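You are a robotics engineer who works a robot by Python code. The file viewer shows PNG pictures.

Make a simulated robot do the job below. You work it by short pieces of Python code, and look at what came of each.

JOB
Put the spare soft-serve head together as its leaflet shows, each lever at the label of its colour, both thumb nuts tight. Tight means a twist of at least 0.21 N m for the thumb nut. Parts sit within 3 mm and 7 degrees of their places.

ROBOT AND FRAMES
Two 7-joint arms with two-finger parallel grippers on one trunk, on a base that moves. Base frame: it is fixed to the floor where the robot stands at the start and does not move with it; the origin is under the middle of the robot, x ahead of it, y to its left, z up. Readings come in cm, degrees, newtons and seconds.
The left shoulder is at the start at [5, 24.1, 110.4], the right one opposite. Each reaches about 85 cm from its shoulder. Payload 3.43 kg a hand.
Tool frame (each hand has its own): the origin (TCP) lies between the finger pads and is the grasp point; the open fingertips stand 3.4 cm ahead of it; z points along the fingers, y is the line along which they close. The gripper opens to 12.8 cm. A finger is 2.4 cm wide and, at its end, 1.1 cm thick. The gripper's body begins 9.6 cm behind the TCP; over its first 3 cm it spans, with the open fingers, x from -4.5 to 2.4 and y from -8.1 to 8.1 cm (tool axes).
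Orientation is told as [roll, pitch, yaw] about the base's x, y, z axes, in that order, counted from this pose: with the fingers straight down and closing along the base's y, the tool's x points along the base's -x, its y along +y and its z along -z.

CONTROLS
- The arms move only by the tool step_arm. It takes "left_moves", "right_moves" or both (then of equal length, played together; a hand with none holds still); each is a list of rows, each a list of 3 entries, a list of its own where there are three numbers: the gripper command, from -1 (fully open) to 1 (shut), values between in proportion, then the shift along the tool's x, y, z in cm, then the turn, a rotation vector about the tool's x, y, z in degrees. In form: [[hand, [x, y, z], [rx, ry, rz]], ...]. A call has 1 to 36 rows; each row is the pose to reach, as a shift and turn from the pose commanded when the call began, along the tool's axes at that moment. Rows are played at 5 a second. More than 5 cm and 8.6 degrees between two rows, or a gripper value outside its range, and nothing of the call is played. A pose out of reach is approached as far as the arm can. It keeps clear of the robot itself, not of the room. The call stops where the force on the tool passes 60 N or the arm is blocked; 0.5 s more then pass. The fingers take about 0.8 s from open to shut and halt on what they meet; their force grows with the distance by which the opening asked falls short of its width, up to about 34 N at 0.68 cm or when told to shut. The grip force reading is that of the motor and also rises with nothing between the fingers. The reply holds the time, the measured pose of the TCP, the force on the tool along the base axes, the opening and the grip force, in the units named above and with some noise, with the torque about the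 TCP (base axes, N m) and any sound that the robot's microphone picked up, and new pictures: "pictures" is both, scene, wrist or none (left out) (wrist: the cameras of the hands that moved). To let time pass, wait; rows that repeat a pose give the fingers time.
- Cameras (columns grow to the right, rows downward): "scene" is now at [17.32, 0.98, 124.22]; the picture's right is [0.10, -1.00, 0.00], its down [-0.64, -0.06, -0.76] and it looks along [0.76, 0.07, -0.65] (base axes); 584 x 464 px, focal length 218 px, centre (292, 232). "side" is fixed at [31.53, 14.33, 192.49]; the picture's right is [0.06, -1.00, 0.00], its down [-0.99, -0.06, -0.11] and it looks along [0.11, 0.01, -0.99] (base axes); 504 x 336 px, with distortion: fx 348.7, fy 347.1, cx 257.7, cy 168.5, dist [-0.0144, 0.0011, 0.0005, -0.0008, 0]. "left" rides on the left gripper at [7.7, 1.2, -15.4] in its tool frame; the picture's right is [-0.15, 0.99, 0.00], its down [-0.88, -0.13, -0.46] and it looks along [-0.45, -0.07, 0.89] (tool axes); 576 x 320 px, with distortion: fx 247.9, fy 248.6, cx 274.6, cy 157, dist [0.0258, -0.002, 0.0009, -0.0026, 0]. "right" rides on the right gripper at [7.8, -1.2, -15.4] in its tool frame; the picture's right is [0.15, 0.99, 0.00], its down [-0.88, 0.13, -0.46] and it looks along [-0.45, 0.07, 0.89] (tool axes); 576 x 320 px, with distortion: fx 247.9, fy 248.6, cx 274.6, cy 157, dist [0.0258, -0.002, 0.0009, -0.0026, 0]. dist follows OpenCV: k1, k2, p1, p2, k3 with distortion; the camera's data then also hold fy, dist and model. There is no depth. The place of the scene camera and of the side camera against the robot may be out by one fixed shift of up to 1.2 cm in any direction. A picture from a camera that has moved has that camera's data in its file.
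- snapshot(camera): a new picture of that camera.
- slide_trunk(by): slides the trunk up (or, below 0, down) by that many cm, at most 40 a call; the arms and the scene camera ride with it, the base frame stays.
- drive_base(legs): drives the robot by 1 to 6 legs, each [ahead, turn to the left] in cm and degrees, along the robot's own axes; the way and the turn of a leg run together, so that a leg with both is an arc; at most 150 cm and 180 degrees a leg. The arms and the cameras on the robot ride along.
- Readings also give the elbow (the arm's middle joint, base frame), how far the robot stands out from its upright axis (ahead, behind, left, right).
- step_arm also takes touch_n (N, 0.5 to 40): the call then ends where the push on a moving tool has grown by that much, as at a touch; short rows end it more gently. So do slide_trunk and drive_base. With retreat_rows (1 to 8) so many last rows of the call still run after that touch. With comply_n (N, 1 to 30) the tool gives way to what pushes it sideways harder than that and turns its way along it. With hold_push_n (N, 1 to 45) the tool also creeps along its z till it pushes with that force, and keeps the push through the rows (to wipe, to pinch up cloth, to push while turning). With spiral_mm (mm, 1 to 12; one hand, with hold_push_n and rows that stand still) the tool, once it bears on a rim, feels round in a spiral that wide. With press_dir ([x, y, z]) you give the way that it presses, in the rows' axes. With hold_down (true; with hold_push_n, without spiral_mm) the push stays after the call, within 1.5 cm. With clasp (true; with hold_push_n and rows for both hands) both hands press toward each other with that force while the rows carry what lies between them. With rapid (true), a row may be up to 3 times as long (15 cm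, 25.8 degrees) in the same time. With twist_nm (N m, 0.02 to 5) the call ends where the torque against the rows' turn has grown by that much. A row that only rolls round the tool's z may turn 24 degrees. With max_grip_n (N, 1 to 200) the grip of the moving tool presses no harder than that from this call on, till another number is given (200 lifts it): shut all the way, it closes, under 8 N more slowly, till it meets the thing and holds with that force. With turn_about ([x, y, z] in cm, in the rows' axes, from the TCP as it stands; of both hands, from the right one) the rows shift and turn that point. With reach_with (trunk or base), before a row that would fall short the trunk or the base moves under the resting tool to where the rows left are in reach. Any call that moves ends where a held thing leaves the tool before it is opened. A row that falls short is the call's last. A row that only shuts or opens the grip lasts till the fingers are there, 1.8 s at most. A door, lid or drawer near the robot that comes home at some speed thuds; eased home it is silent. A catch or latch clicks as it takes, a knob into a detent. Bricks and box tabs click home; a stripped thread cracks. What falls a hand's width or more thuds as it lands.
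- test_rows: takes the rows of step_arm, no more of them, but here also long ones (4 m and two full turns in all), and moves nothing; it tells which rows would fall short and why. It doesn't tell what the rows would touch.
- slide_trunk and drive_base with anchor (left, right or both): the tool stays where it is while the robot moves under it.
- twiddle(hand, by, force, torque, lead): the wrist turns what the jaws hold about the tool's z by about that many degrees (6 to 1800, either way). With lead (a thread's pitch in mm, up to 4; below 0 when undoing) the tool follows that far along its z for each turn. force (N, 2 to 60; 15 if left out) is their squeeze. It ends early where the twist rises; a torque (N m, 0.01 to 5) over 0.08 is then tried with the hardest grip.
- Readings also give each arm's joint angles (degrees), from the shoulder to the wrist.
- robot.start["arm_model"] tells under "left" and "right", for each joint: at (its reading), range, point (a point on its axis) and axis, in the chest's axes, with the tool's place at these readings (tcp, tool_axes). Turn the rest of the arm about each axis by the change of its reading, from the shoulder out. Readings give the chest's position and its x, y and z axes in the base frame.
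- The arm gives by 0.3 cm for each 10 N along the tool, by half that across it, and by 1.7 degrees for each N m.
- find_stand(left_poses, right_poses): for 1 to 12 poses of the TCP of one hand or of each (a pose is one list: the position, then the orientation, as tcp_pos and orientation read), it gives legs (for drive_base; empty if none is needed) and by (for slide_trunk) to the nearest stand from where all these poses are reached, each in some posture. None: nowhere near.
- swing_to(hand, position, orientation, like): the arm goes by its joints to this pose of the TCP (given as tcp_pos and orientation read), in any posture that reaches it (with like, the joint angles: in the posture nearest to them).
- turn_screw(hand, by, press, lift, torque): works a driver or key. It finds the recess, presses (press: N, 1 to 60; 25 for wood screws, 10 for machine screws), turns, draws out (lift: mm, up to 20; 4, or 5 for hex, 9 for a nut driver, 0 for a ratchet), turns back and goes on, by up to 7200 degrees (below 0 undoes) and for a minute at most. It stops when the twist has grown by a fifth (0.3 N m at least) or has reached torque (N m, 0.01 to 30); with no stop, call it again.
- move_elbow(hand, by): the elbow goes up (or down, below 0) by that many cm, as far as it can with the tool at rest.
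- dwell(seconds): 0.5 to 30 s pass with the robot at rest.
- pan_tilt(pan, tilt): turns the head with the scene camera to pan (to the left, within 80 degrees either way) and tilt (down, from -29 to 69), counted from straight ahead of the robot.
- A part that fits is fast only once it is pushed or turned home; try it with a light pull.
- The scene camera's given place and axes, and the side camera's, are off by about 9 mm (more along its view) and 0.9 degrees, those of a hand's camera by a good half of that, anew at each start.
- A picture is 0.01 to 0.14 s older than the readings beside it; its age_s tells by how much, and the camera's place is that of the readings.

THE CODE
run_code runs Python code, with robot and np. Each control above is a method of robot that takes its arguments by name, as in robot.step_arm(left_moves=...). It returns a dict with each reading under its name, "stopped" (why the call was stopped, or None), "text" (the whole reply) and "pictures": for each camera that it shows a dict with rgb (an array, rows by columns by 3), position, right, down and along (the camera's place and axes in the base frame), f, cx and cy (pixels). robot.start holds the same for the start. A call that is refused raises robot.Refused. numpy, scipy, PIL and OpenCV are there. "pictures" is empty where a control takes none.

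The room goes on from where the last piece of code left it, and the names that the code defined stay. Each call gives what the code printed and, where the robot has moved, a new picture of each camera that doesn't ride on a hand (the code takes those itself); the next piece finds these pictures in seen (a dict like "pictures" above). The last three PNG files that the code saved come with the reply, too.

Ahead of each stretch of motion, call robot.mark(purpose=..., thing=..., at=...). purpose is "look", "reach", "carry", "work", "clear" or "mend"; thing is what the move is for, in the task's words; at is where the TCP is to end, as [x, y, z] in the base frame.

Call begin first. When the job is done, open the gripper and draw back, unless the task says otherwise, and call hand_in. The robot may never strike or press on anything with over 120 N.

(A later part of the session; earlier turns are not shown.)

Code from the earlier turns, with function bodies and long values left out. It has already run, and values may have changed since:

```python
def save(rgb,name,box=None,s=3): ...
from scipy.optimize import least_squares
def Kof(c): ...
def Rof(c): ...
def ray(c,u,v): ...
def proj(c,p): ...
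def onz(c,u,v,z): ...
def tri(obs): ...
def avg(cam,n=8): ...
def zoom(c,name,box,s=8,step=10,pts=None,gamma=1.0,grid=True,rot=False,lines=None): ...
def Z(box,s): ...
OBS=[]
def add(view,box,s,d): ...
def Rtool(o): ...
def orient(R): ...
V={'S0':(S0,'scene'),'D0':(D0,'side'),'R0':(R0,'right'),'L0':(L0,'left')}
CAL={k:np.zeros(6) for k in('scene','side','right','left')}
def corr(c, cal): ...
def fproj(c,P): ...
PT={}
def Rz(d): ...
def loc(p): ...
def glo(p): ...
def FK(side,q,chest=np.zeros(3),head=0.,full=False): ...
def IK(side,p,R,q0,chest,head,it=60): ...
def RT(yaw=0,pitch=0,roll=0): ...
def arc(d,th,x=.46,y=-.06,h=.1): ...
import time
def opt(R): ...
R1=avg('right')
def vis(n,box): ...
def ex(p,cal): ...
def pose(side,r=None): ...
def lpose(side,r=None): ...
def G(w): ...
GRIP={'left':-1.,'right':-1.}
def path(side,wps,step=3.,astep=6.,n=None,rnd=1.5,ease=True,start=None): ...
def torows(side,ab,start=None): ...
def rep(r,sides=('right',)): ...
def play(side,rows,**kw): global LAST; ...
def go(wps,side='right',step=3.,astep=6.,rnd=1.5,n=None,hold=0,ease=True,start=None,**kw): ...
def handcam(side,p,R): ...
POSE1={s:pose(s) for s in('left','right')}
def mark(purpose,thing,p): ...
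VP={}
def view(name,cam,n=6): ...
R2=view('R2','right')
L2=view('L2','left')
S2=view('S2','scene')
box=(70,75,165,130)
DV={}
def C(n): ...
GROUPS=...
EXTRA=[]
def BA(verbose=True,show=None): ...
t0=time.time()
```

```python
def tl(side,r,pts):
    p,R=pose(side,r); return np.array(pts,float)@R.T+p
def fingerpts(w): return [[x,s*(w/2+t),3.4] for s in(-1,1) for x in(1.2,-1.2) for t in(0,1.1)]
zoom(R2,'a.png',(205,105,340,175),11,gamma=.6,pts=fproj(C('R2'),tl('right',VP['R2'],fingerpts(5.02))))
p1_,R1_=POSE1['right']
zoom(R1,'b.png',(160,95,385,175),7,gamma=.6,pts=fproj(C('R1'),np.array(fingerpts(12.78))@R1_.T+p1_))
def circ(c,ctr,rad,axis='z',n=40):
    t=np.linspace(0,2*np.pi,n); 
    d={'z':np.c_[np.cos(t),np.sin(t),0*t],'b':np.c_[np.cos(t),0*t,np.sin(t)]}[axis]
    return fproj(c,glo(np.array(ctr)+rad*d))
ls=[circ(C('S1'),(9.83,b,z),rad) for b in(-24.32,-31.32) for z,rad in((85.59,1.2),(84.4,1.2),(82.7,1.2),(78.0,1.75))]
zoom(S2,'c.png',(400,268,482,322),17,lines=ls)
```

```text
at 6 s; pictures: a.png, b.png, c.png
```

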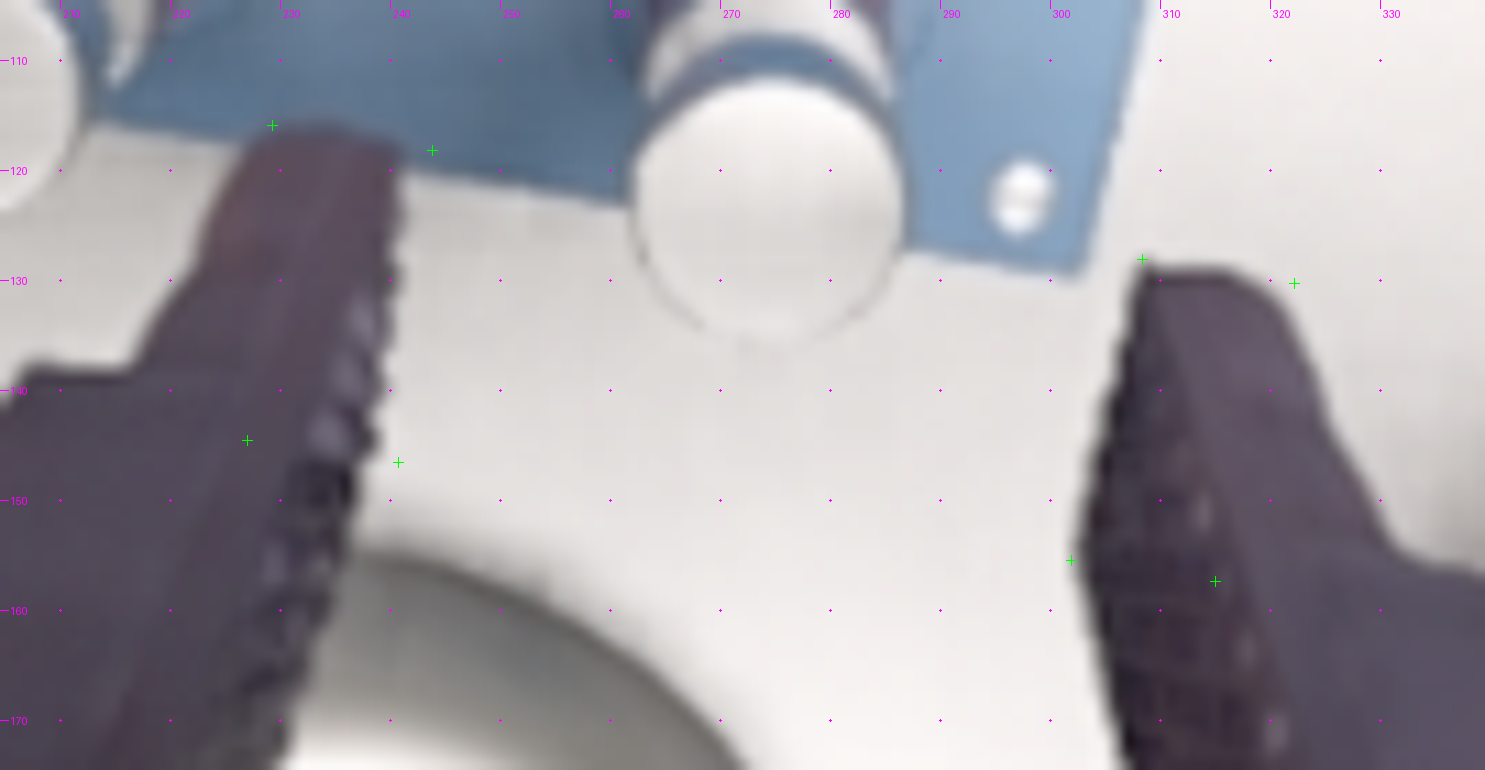

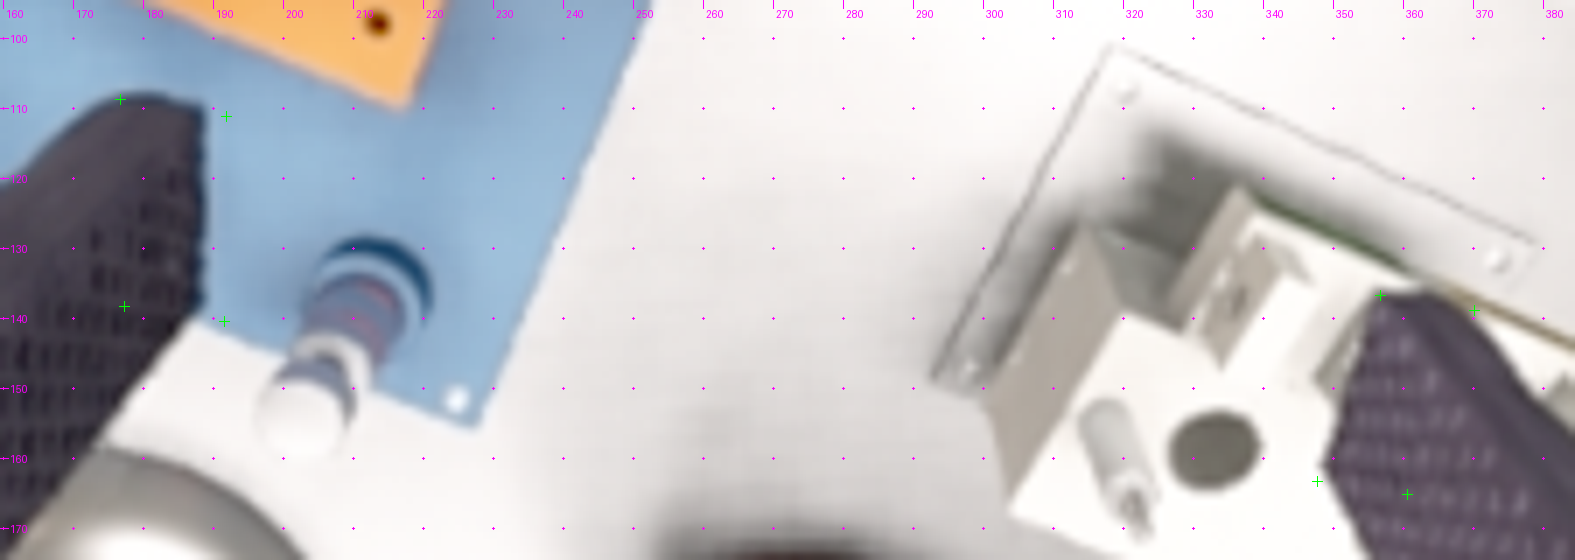

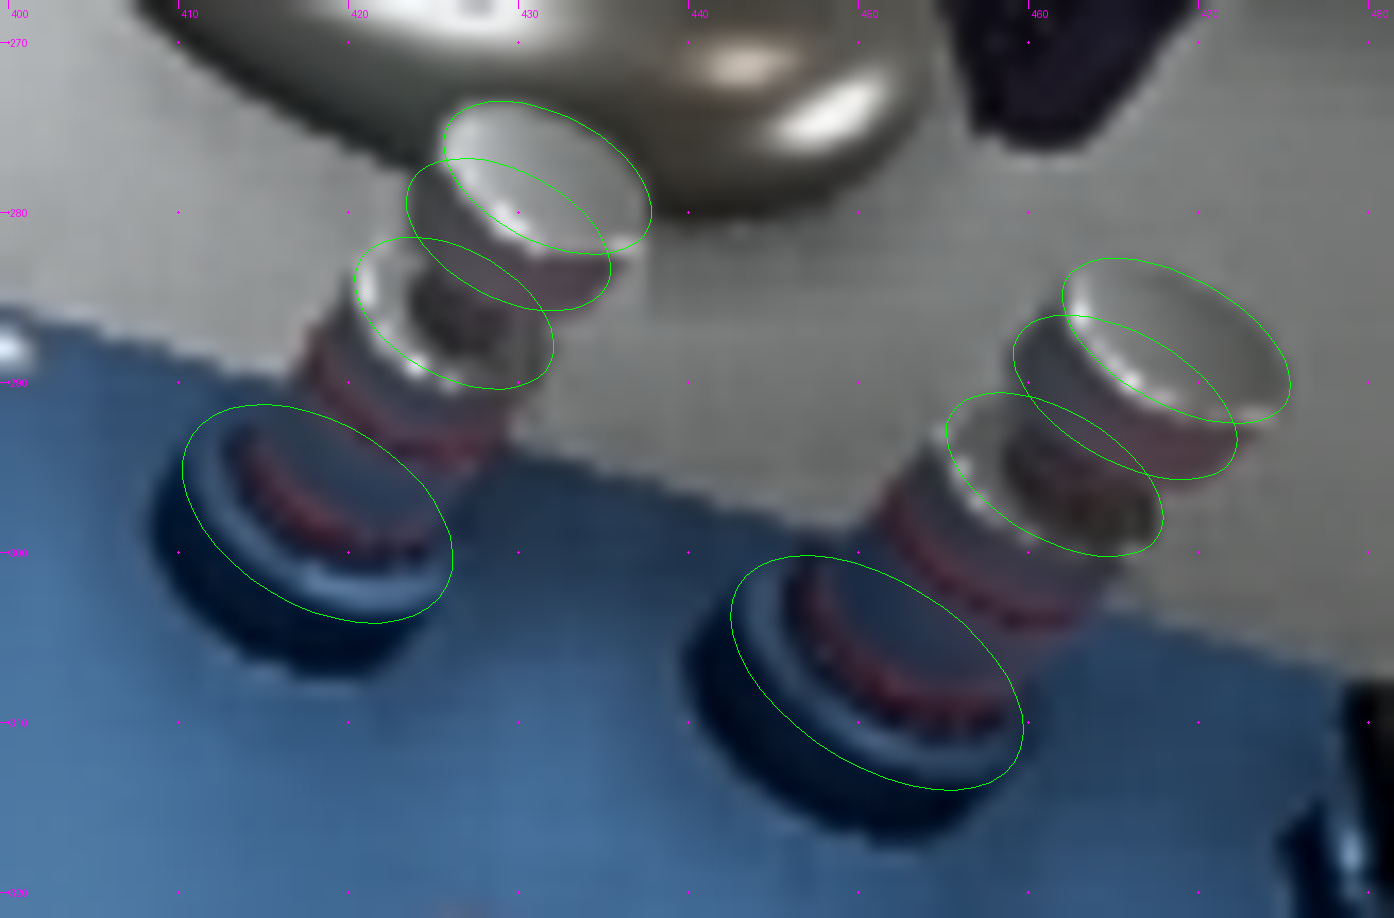

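```python
FO=[(5.02,'R2',[(240.8,118.1),(238.7,145.6),(307.9,128.7),(302.3,154.3)]),(12.78,'R1',[(188.8,109.9),(188.4,138.1),(356.2,136.1),(348.4,161.1)])]
def fing(p,cal):
    r=[]
    for w,v,uv in FO:
        pp,RR=pose('right',VP[v]) if v in VP else POSE1['right']
        pts=np.array([[x,s*(w/2+.09),3.4] for s in(-1,1) for x in(1.13,-1.13)])@RR.T+pp
        r.append(((fproj(corr(V[v][0],cal['right']),pts)-np.array(uv))/.7).ravel())
    return np.concatenate(r)
EXTRA[:]=[fing]
BA(show=['p1','p2','boL','boR','hL','g2','y2','poL','poR','holeR','tBL']); print(fing(None,CAL)*.7)
for a,b in [('boL','boR'),('poL','poR'),('bFL','bFR'),('bBL','bBR'),('tFL','tFR'),('hL','hR'),('p1','p2'),('lFL','rFR')]:
    d=loc(PT[a])-loc(PT[b]); print(a,b,round(np.degrees(np.arctan2(-d[0],d[1])),2),round(np.linalg.norm(d),2))
```

```text
cost 104.36983993712275 623
scene [-1.261  0.511  0.246 -0.326  0.838 -0.068] +- [0.1  0.13 0.13 0.16 0.13 0.1 ]
side [-0.507  0.371  0.449 -0.512 -0.231  0.586] +- [0.51 0.5  0.28 0.27 0.26 0.13]
right [ 0.124 -0.186  0.895 -0.298  0.344 -0.736] +- [0.04 0.04 0.06 0.1  0.09 0.09]
left [-0.013  0.312 -0.525 -0.599 -0.083 -0.412] +- [0.1  0.11 0.09 0.12 0.08 0.09]
S0 [ 0.236  0.1   -0.231 -0.114 -0.031  0.02 ]
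D0 [-0.001  0.     0.    -0.003 -0.002  0.004]
R0 [ 0.031 -0.006 -0.031  0.023  0.047 -0.019]
L0 [-0.008  0.027  0.025 -0.08   0.013 -0.025]
S1 [-0.002 -0.     0.001  0.005  0.007 -0.002]
L1 [-0.01  -0.    -0.005  0.012 -0.035  0.011]
R1 [-0.01   0.012  0.008 -0.041 -0.035 -0.014]
R2 [-0.002 -0.02  -0.004  0.03   0.016  0.007]
L2 [ 0.012 -0.003 -0.003  0.007  0.027 -0.009]
boL [ 0.24  3.06 86.87] +- [0.07 0.07 0.08] D0:0.1 L0:0.2 S1:0.1 L1:0.1 L2:0.1
boR [ 0.25 -2.55 86.87] +- [0.07 0.07 0.08] D0:0.2 L0:0.0 S1:0.1 R1:0.2
g2 [  8.98 -38.23  85.19] +- [0.08 0.07 0.13] R1:0.1 S1:0.2 R2:0.0
hL [  1.4  -26.41  78.71] +- [0.06 0.05 0.09] S0:0.1 D0:0.0 R0:0.1 L0:0.2 S1:0.2 R1:0.2 L1:0.0 R2:0.1 L2:0.2
holeR [-3.99 -4.83 88.44] +- [0.09 0.13 0.19] R1:0.1 R0:0.1
p1 [  9.89 -24.2   85.59] +- [0.06 0.05 0.09] S0:0.2 D0:0.1 R0:1.0 S1:0.3 R1:0.2 L1:0.4 R2:0.0 L2:0.1
p2 [  9.89 -31.2   85.6 ] +- [0.06 0.05 0.09] S0:0.5 D0:0.2 S1:0.4 L1:0.1 R2:0.3 L2:0.3
poL [ 0.68  6.03 90.8 ] +- [0.07 0.07 0.08] S0:0.2 L0:0.2 R0:0.1 S1:0.6 L1:0.5 L2:0.2
poR [ 0.69 -5.55 90.78] +- [0.06 0.06 0.08] S0:0.2 L0:0.3 S1:0.1 R1:0.2 L2:0.6
tBL [ 12.42 -20.68  76.72] +- [0.08 0.06 0.1 ] S0:0.2 D0:0.3 R0:0.1 L0:0.0 S1:0.6 R1:0.1 L1:0.1 R2:0.4
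y2 [  9.01 -45.22  85.19] +- [0.09 0.09 0.12] R1:0.1 S1:0.2 R2:0.1
[ 0.325 -0.666 -0.343 -1.243  0.234 -0.867 -0.278 -0.619  0.104  1.1    0.435  0.621  0.184  0.985 -0.512  1.007]
boL boR 0.12 5.61
poL poR 0.04 11.59
bFL bFR 0.29 13.66
bBL bBR 0.15 13.58
tFL tFR 0.14 26.96
hL hR 0.17 11.59
p1 p2 0.01 7.0
lFL rFR 0.44 9.99
at 6 s; pictures: none, as the robot has not moved
```

```python
mark("reach","first piston",(9.89,-24.2,87.85))
ab=path('right',[((9.89,-24.2,89.5),RT(0),G(3.8)),((9.89,-24.2,87.85),RT(0),G(3.4))],step=1.6)
ab+=[(ab[-1][0],ab[-1][1],1.0)]
r=play('right',torows('right',ab))
R3=view('R3','right',4); zoom(R3,'a.png',(190,60,370,200),7)
```

```text
right t 8.0 pos [  9.84 -24.23  88.  ] ori [-0.2  0.1 -0.2] F [-0.2 -0.1  0.1] T [-0.01 -0.04  0.04] open 2.28 grip 33.7 q [  98.   48.  -99.   95.  -85.   86. -118.]
STOPPED: None {"right joints allow a turn about the tool's z of": [290.0, -50.0]}
at 8 s; pictures: scene, side, a.png
```

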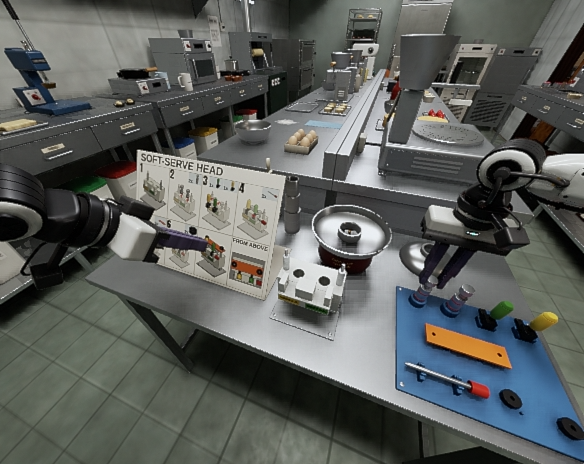

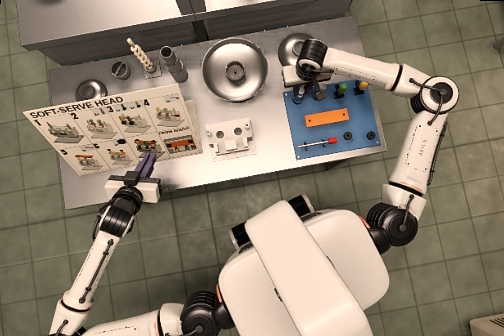

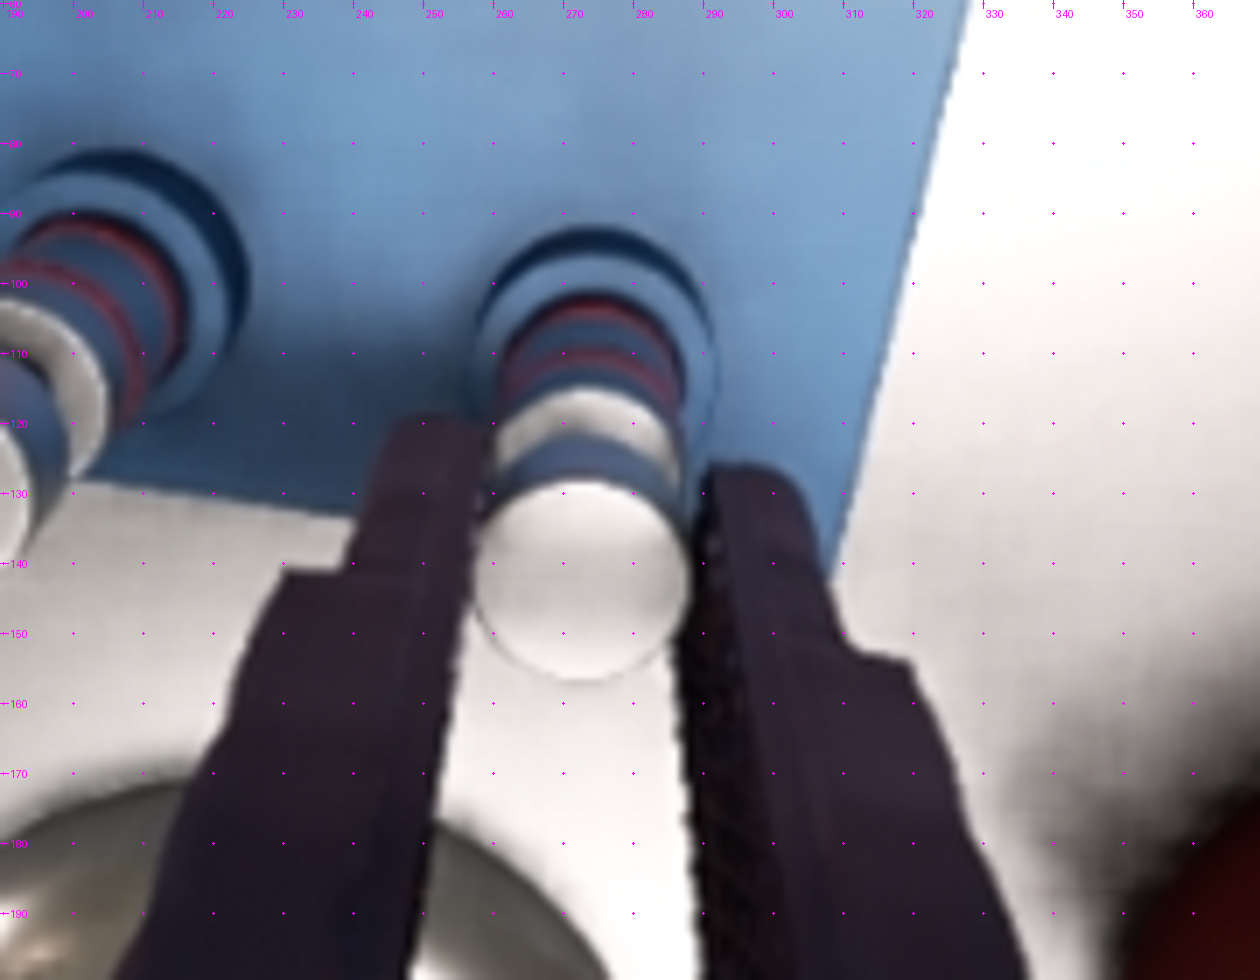

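```python
PG1=pose('right')
mark("carry","first piston",(0.24,3.06,92.0))
r=go([((9.84,-24.23,92.5),RT(0),None),((8.3,-19,101.5),RT(10),None),((3.5,-5.5,104.3),RT(36),None),((0.24,3.06,102),RT(45),None),((0.24,3.06,99.3),RT(45),None)],step=2.8,rnd=2)
R4=view('R4','right'); L4=view('L4','left'); S4=view('S4','scene')
save(R4['rgb'],'a.png',None,2.5)
box=(60,110,200,240); zoom(L4,'b.png',box,9,lines=[circ(C('L4'),(0.24,3.06,z),1.2) for z in(86.87,87.9)],rot=True,grid=False)
box=(270,225,350,300); zoom(S4,'c.png',box,14,lines=[circ(C('S4'),(0.24,3.06,z),1.2) for z in(86.87,87.9)])
```

```text
right t 12.0 pos [ 0.39  3.16 99.33] ori [ 0.2  0.2 45.1] F [-0.5 -0.3 -0.6] T [-0.01  0.03 -0.01] open 2.28 grip 33.4 q [ 106.    4.  -89.   72.  -75.   97. -140.]
STOPPED: None {"right joints allow a turn about the tool's z of": [340.0, -30.0]}
at 12 s; pictures: scene, side, a.png, b.png, c.png
```

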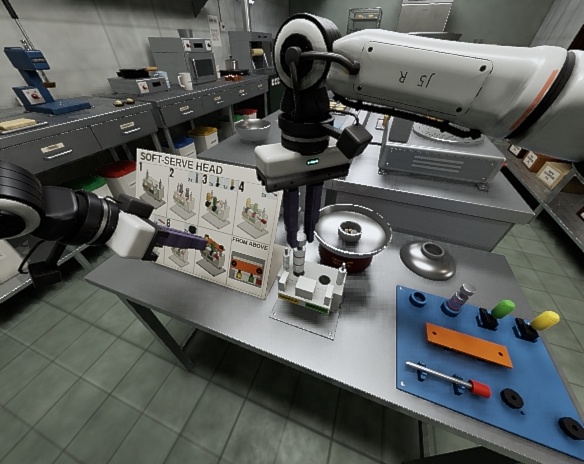

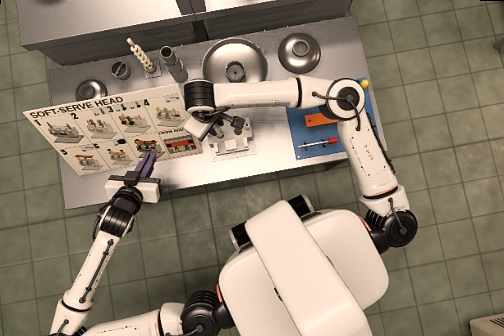

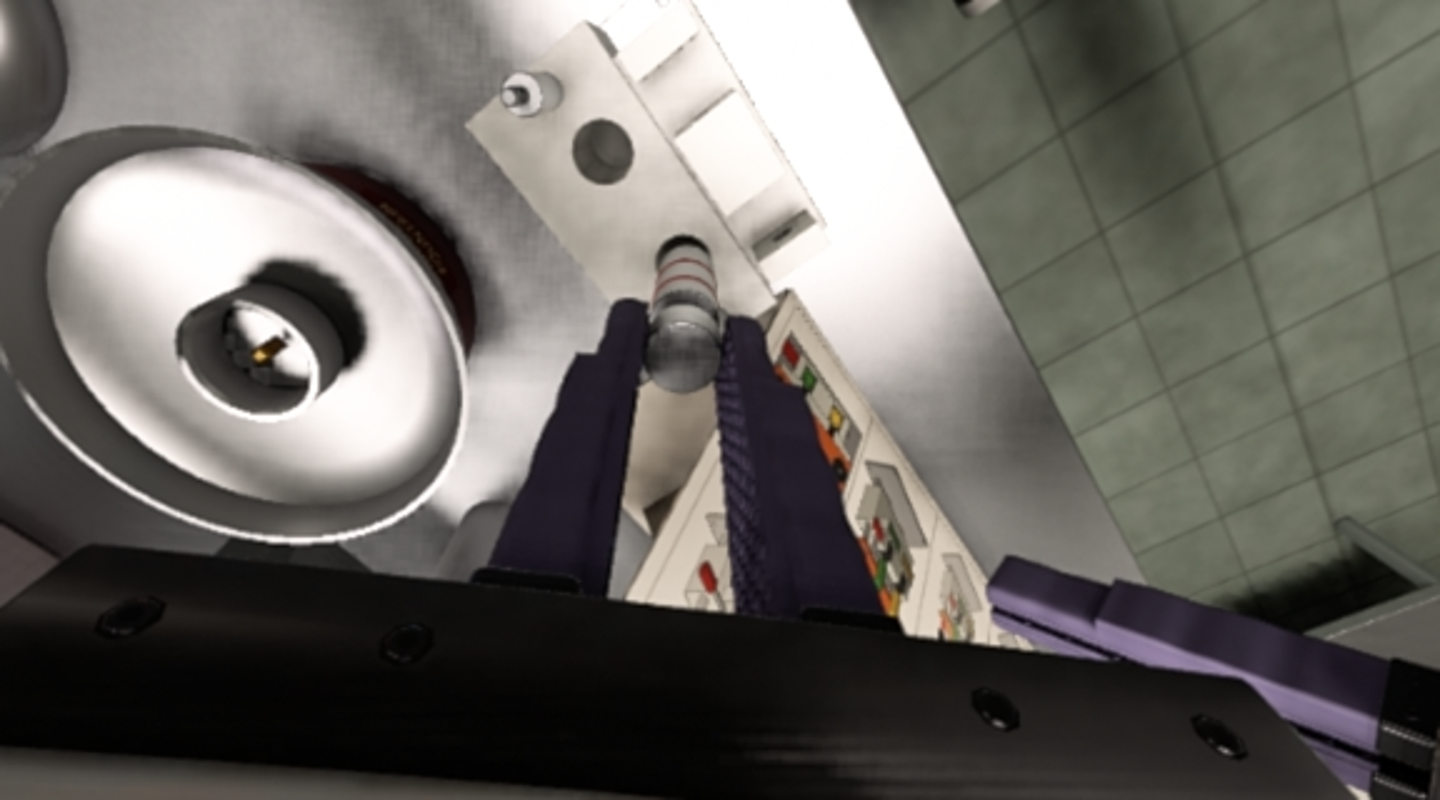

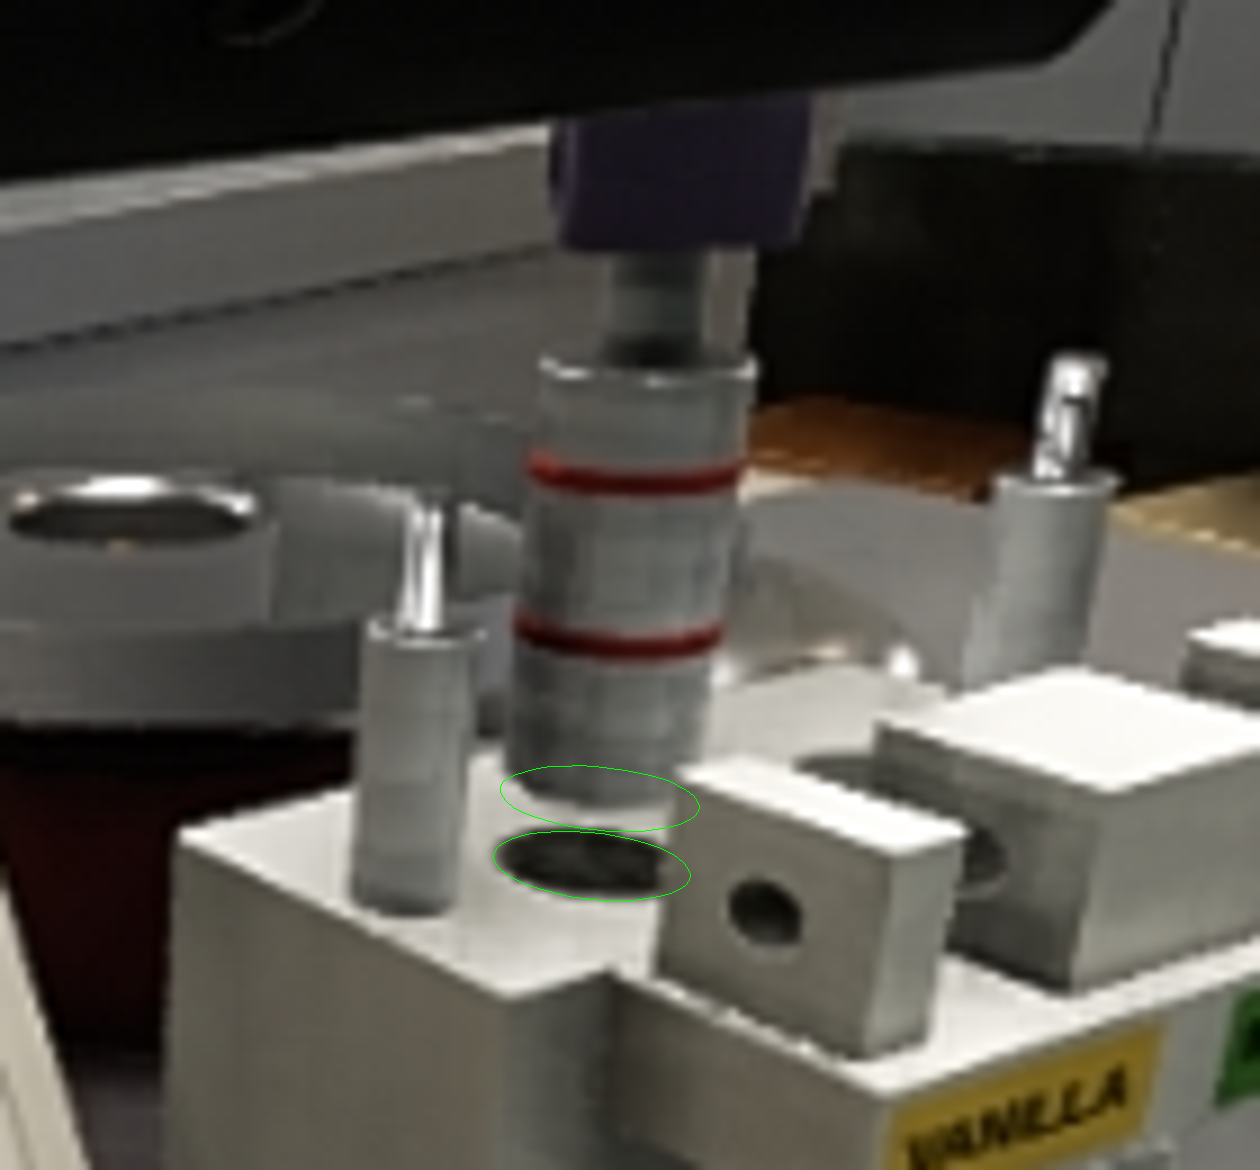

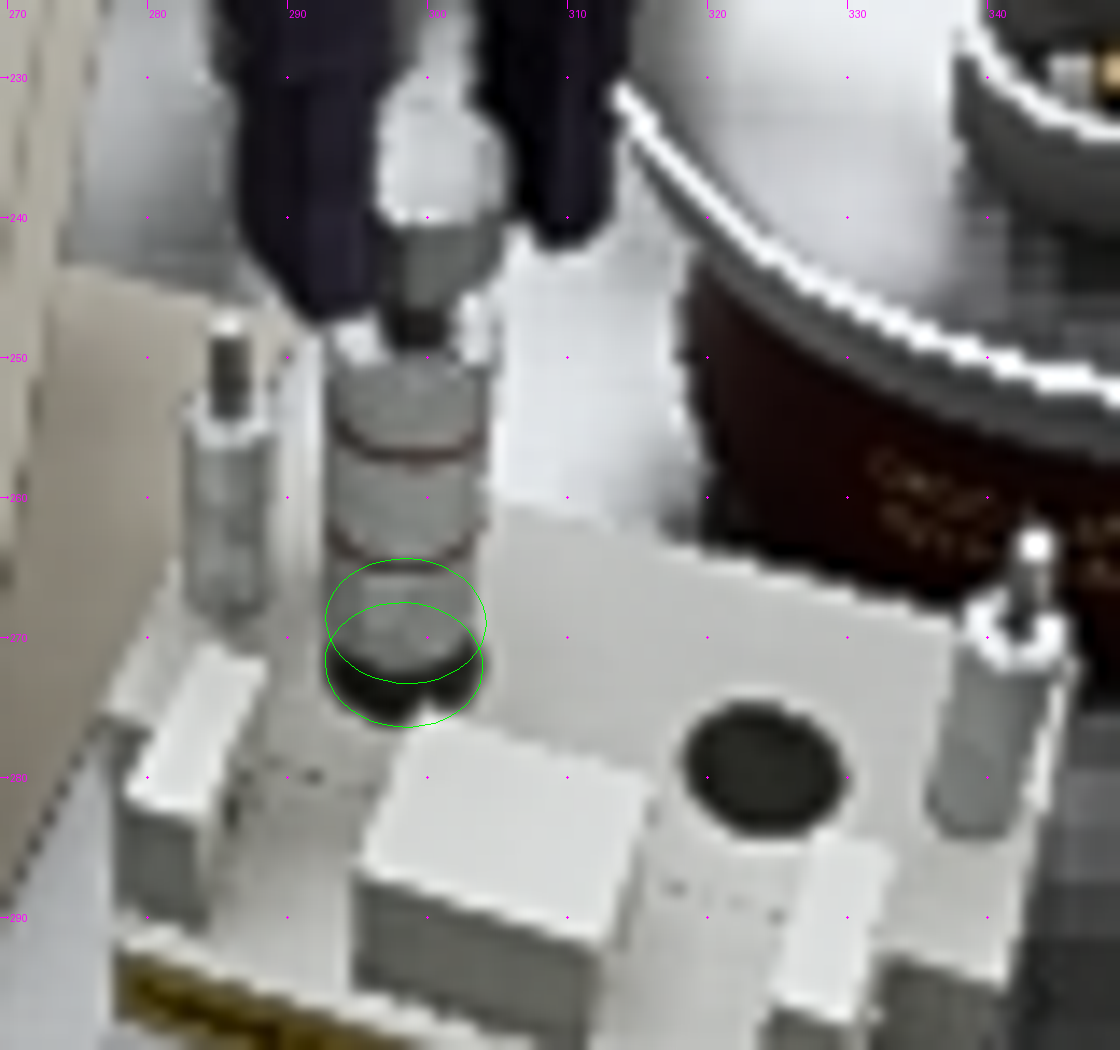

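```python
box=(175,0,340,165); zoom(R4,'a.png',box,8,gamma=1.8,pts=list(vis('R4',box).values()),lines=[circ(C('R4'),(0.24,3.06,z),1.2) for z in(86.87,90.3,92.7)])
box=(110,130,160,225); zoom(L4,'b.png',box,14,lines=[circ(C('L4'),(0.24,3.06,z),1.2) for z in(86.87,88.4,90.3,92.7,94.0)])
```

```text
at 12 s; pictures: a.png, b.png
```

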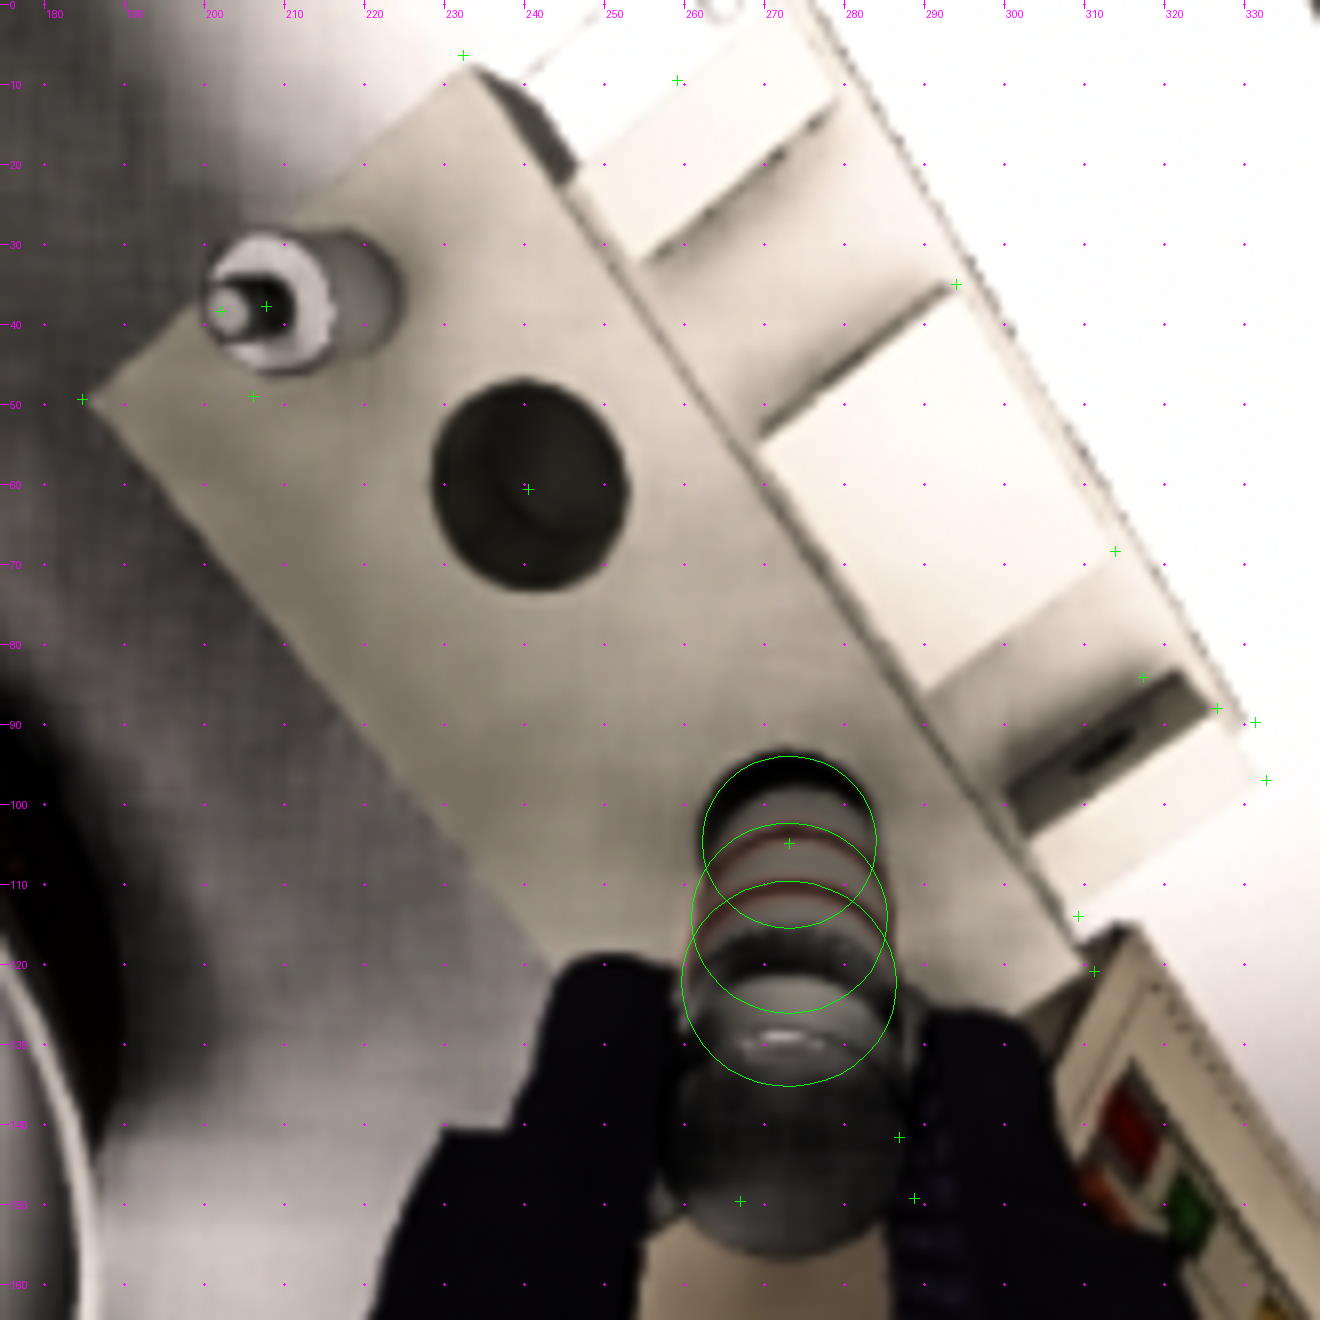

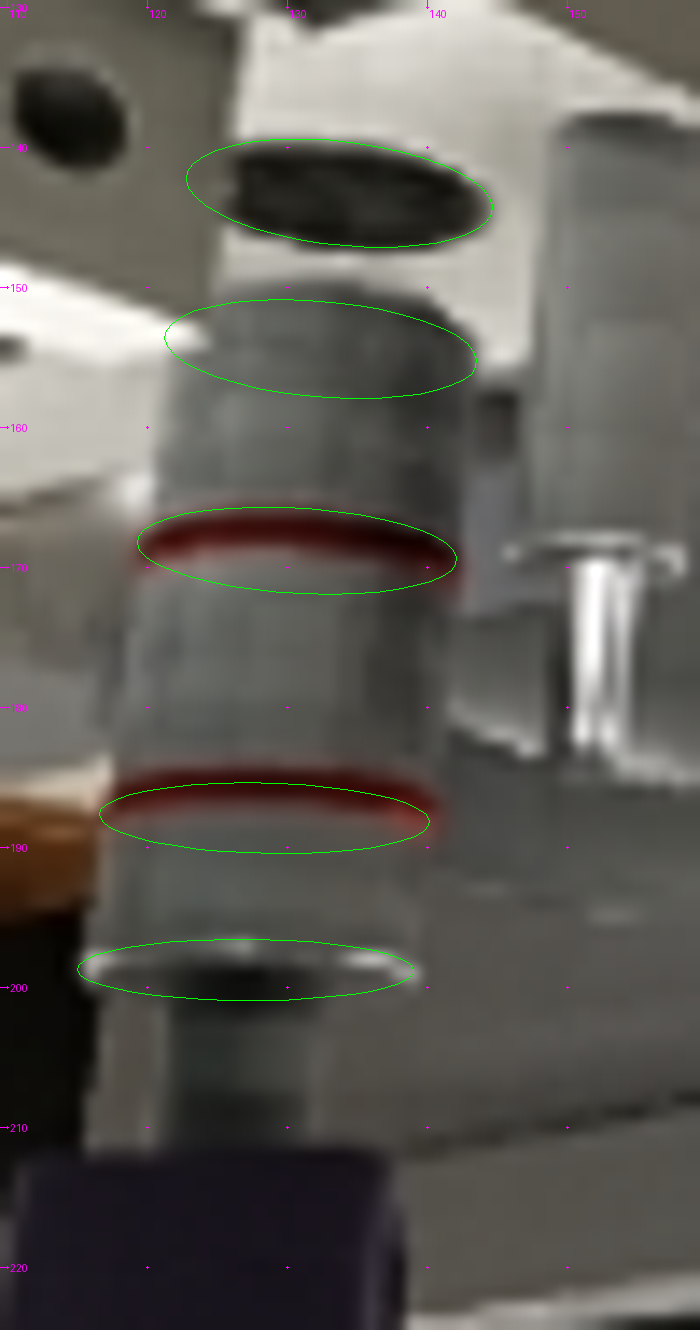

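```python
add('R4',(175,0),8,dict(boR=(530,486),poR=(268,304),sR=(227,312),bBR=(85,400),bFR=(470,62),mFR=(958,287),lFR=(1216,709),mFL=(1117,556)))
mark("work","first piston into the left bore",(0.3,3.08,92.0))
r=go([((0.33,3.10,98.4),RT(45),None),((0.33,3.10,91.8),RT(45),None)],step=.6,rnd=.3,touch_n=15)
print(r['text'][-400:])
L5=view('L5','left'); R5=view('R5','right',4)
box=(60,110,200,240); zoom(L5,'b.png',box,9,rot=True,grid=False); zoom(R5,'a.png',(170,40,380,200),6)
```

```text
right t 15.5 pos [ 0.28  2.98 92.03] ori [-0.2 -0.4 45.2] F [ 0.2 -0.7  8.5] T [-0.11 -0.   -0.01] open 2.28 grip 33.0 q [ 101.    5.  -94.   77.  -79.   89. -138.]
STOPPED: None {"right joints allow a turn about the tool's z of": [330.0, -30.0]}
3, -79.2, 88.8, -138.1]
right_elbow: [56.0, -1.75, 115.75]
right joints allow a turn about the tool's z of: [330.0, -30.0]
trunk travel left (down, up): [-27.5, 12.6]
robot x, y, heading: [12.62, 3.42, 28.5]
stands out: [52.2, 28.0, 60.6, 30.8]
chest position: [12.65, 3.2, 110.38]
chest axes: [[0.8786, 0.4776, 0.0008], [-0.4776, 0.8786, 0.0001], [-0.0007, -0.0004, 1.0]]
head pan, tilt: [5.5, 40.4]
at 16 s; pictures: scene, side, b.png, a.png
```

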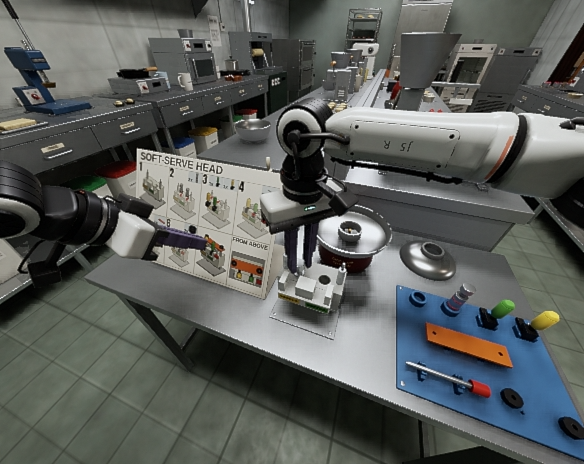

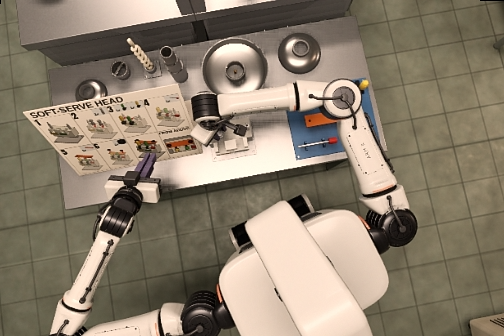

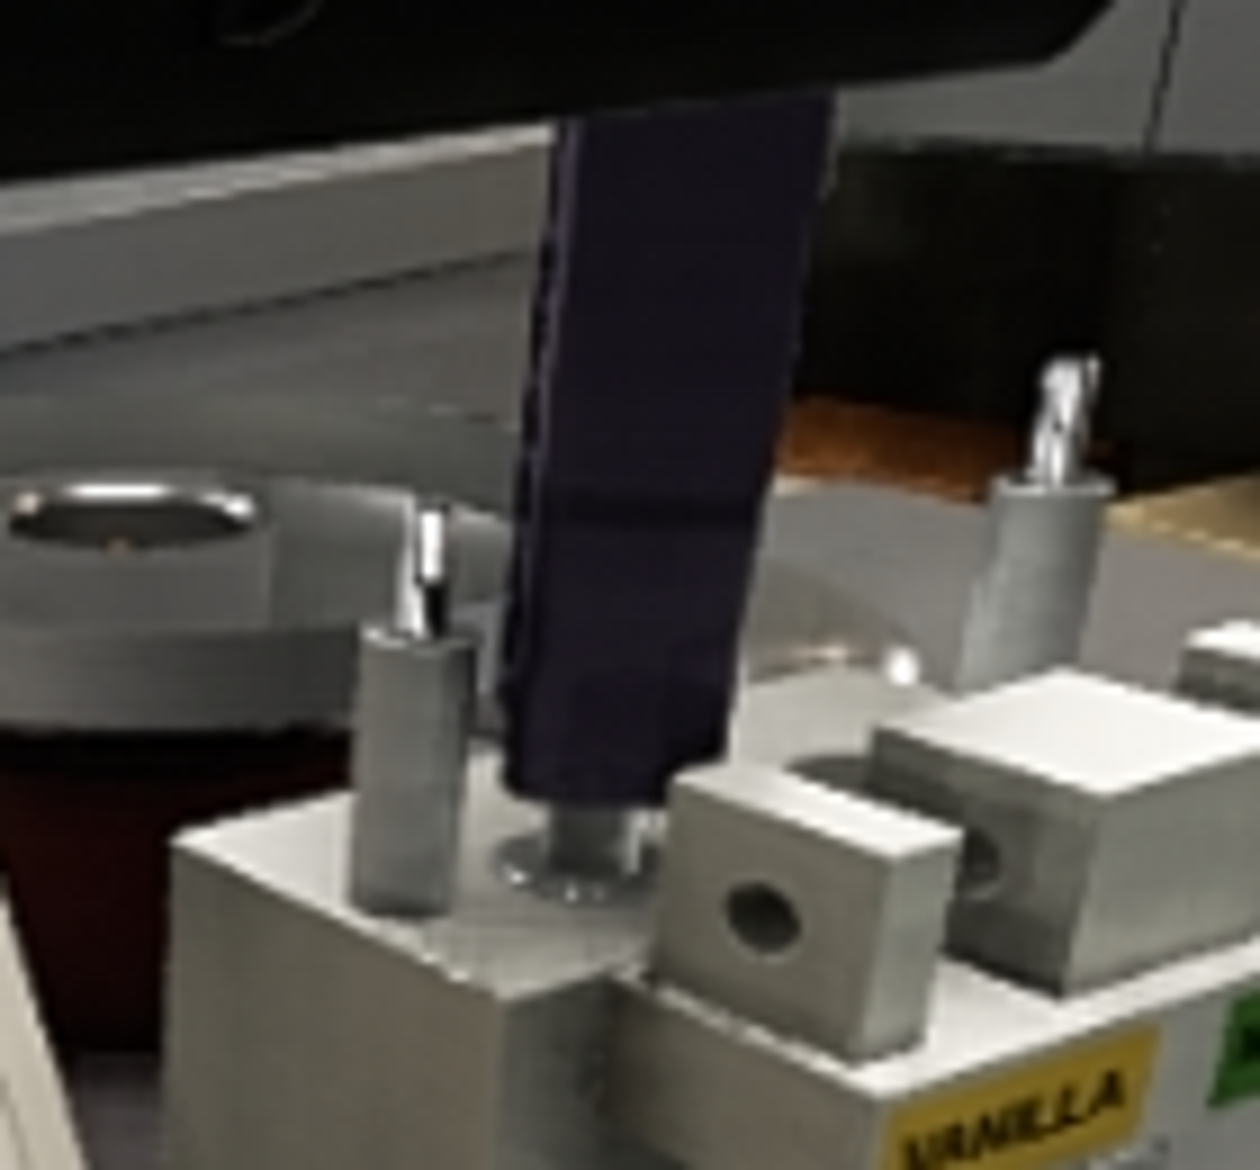

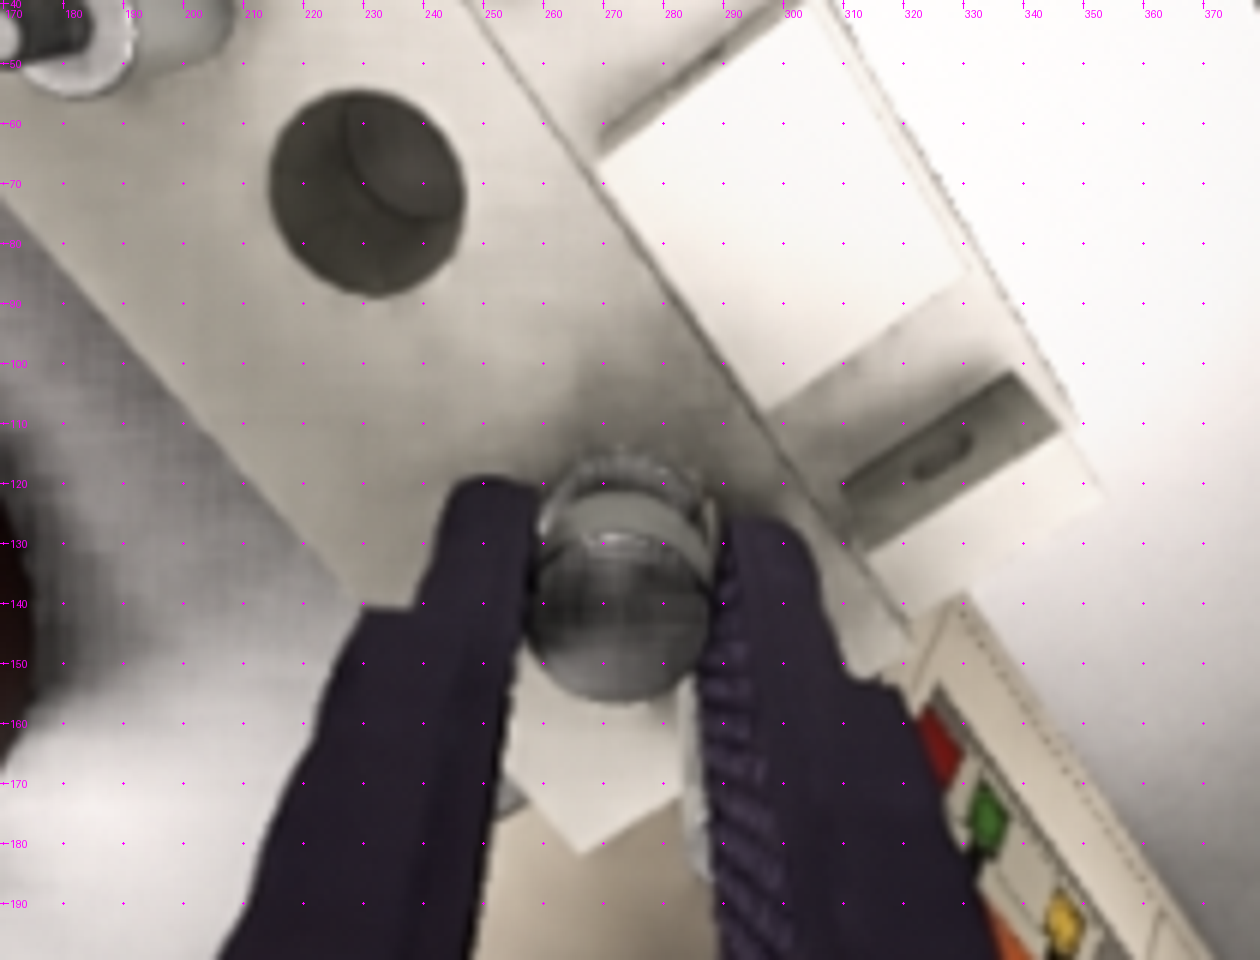

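```python
r=play('right',[[1,[0,0,.2],[0,0,0]],[1,[0,0,.4],[0,0,0]]],touch_n=12)
```

```text
right t 16.3 pos [ 0.27  3.03 92.01] ori [-0.1 -0.5 45. ] F [-0.4  0.7 15.8] T [-0.11  0.06  0.  ] open 2.24 grip 34.0 q [ 100.    5.  -94.   77.  -79.   89. -138.]
STOPPED: None {"right joints allow a turn about the tool's z of": [330.0, -30.0]}
at 16 s; pictures: scene, side
```

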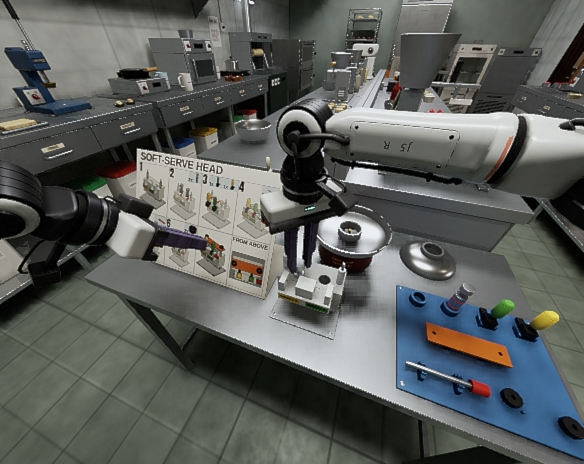

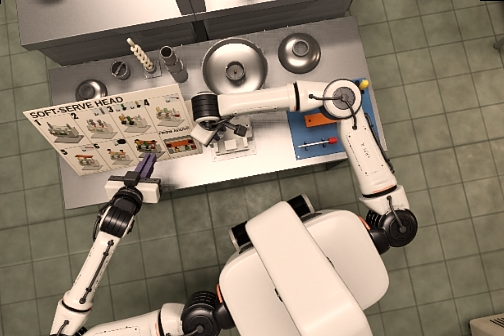

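```python
p,R=pose('right'); st=(p-np.array([0,0,.55]),R)
mark("clear","first piston",(0.27,3.03,97))
ab=[(p,R,1.0),(p,R,G(2.95))]
GRIP['right']=G(2.95)
ab+=path('right',[((0.27,3.03,97.2),None,None)],step=2.2,start=(p,R),ease=False)
r=play('right',torows('right',ab,st))
mark("reach","second piston",(9.89,-31.2,87.85))
r=go([((2,-6,98),RT(32),G(3.6)),((9.92,-31.15,93.5),RT(0),G(4.2)),((9.92,-31.15,90.5),RT(0),G(4.0))],step=3.2,rnd=2)
R6=view('R6','right'); L6=view('L6','left')
box=(60,30,340,190); zoom(R6,'a.png',box,5.5,gamma=.7,pts=list(vis('R6',box).values()))
box=(60,110,200,240); zoom(L6,'b.png',box,9,rot=True,grid=False,lines=[circ(C('L6'),(0.24,3.06,z),1.2) for z in(86.87,89.65)])
```

```text
right t 18.2 pos [ 0.42  3.   96.92] ori [-0.3  0.1 45. ] F [ 0.1 -0.   0.9] T [0.02 0.01 0.  ] open 2.96 grip 0.1 q [ 105.    4.  -91.   74.  -76.   94. -140.]
STOPPED: None {"right joints allow a turn about the tool's z of": [330.0, -30.0]}
right t 21.6 pos [  9.64 -31.07  90.44] ori [ 0.1  0.1 -0.3] F [0.2 0.1 0.4] T [ 0.01  0.02 -0.04] open 4.08 grip 0.1 q [ 102.   59.  -99.   98.  -84.   90. -126.]
STOPPED: None {"right joints allow a turn about the tool's z of": [300.0, -40.0]}
at 22 s; pictures: scene, side, a.png, b.png
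```

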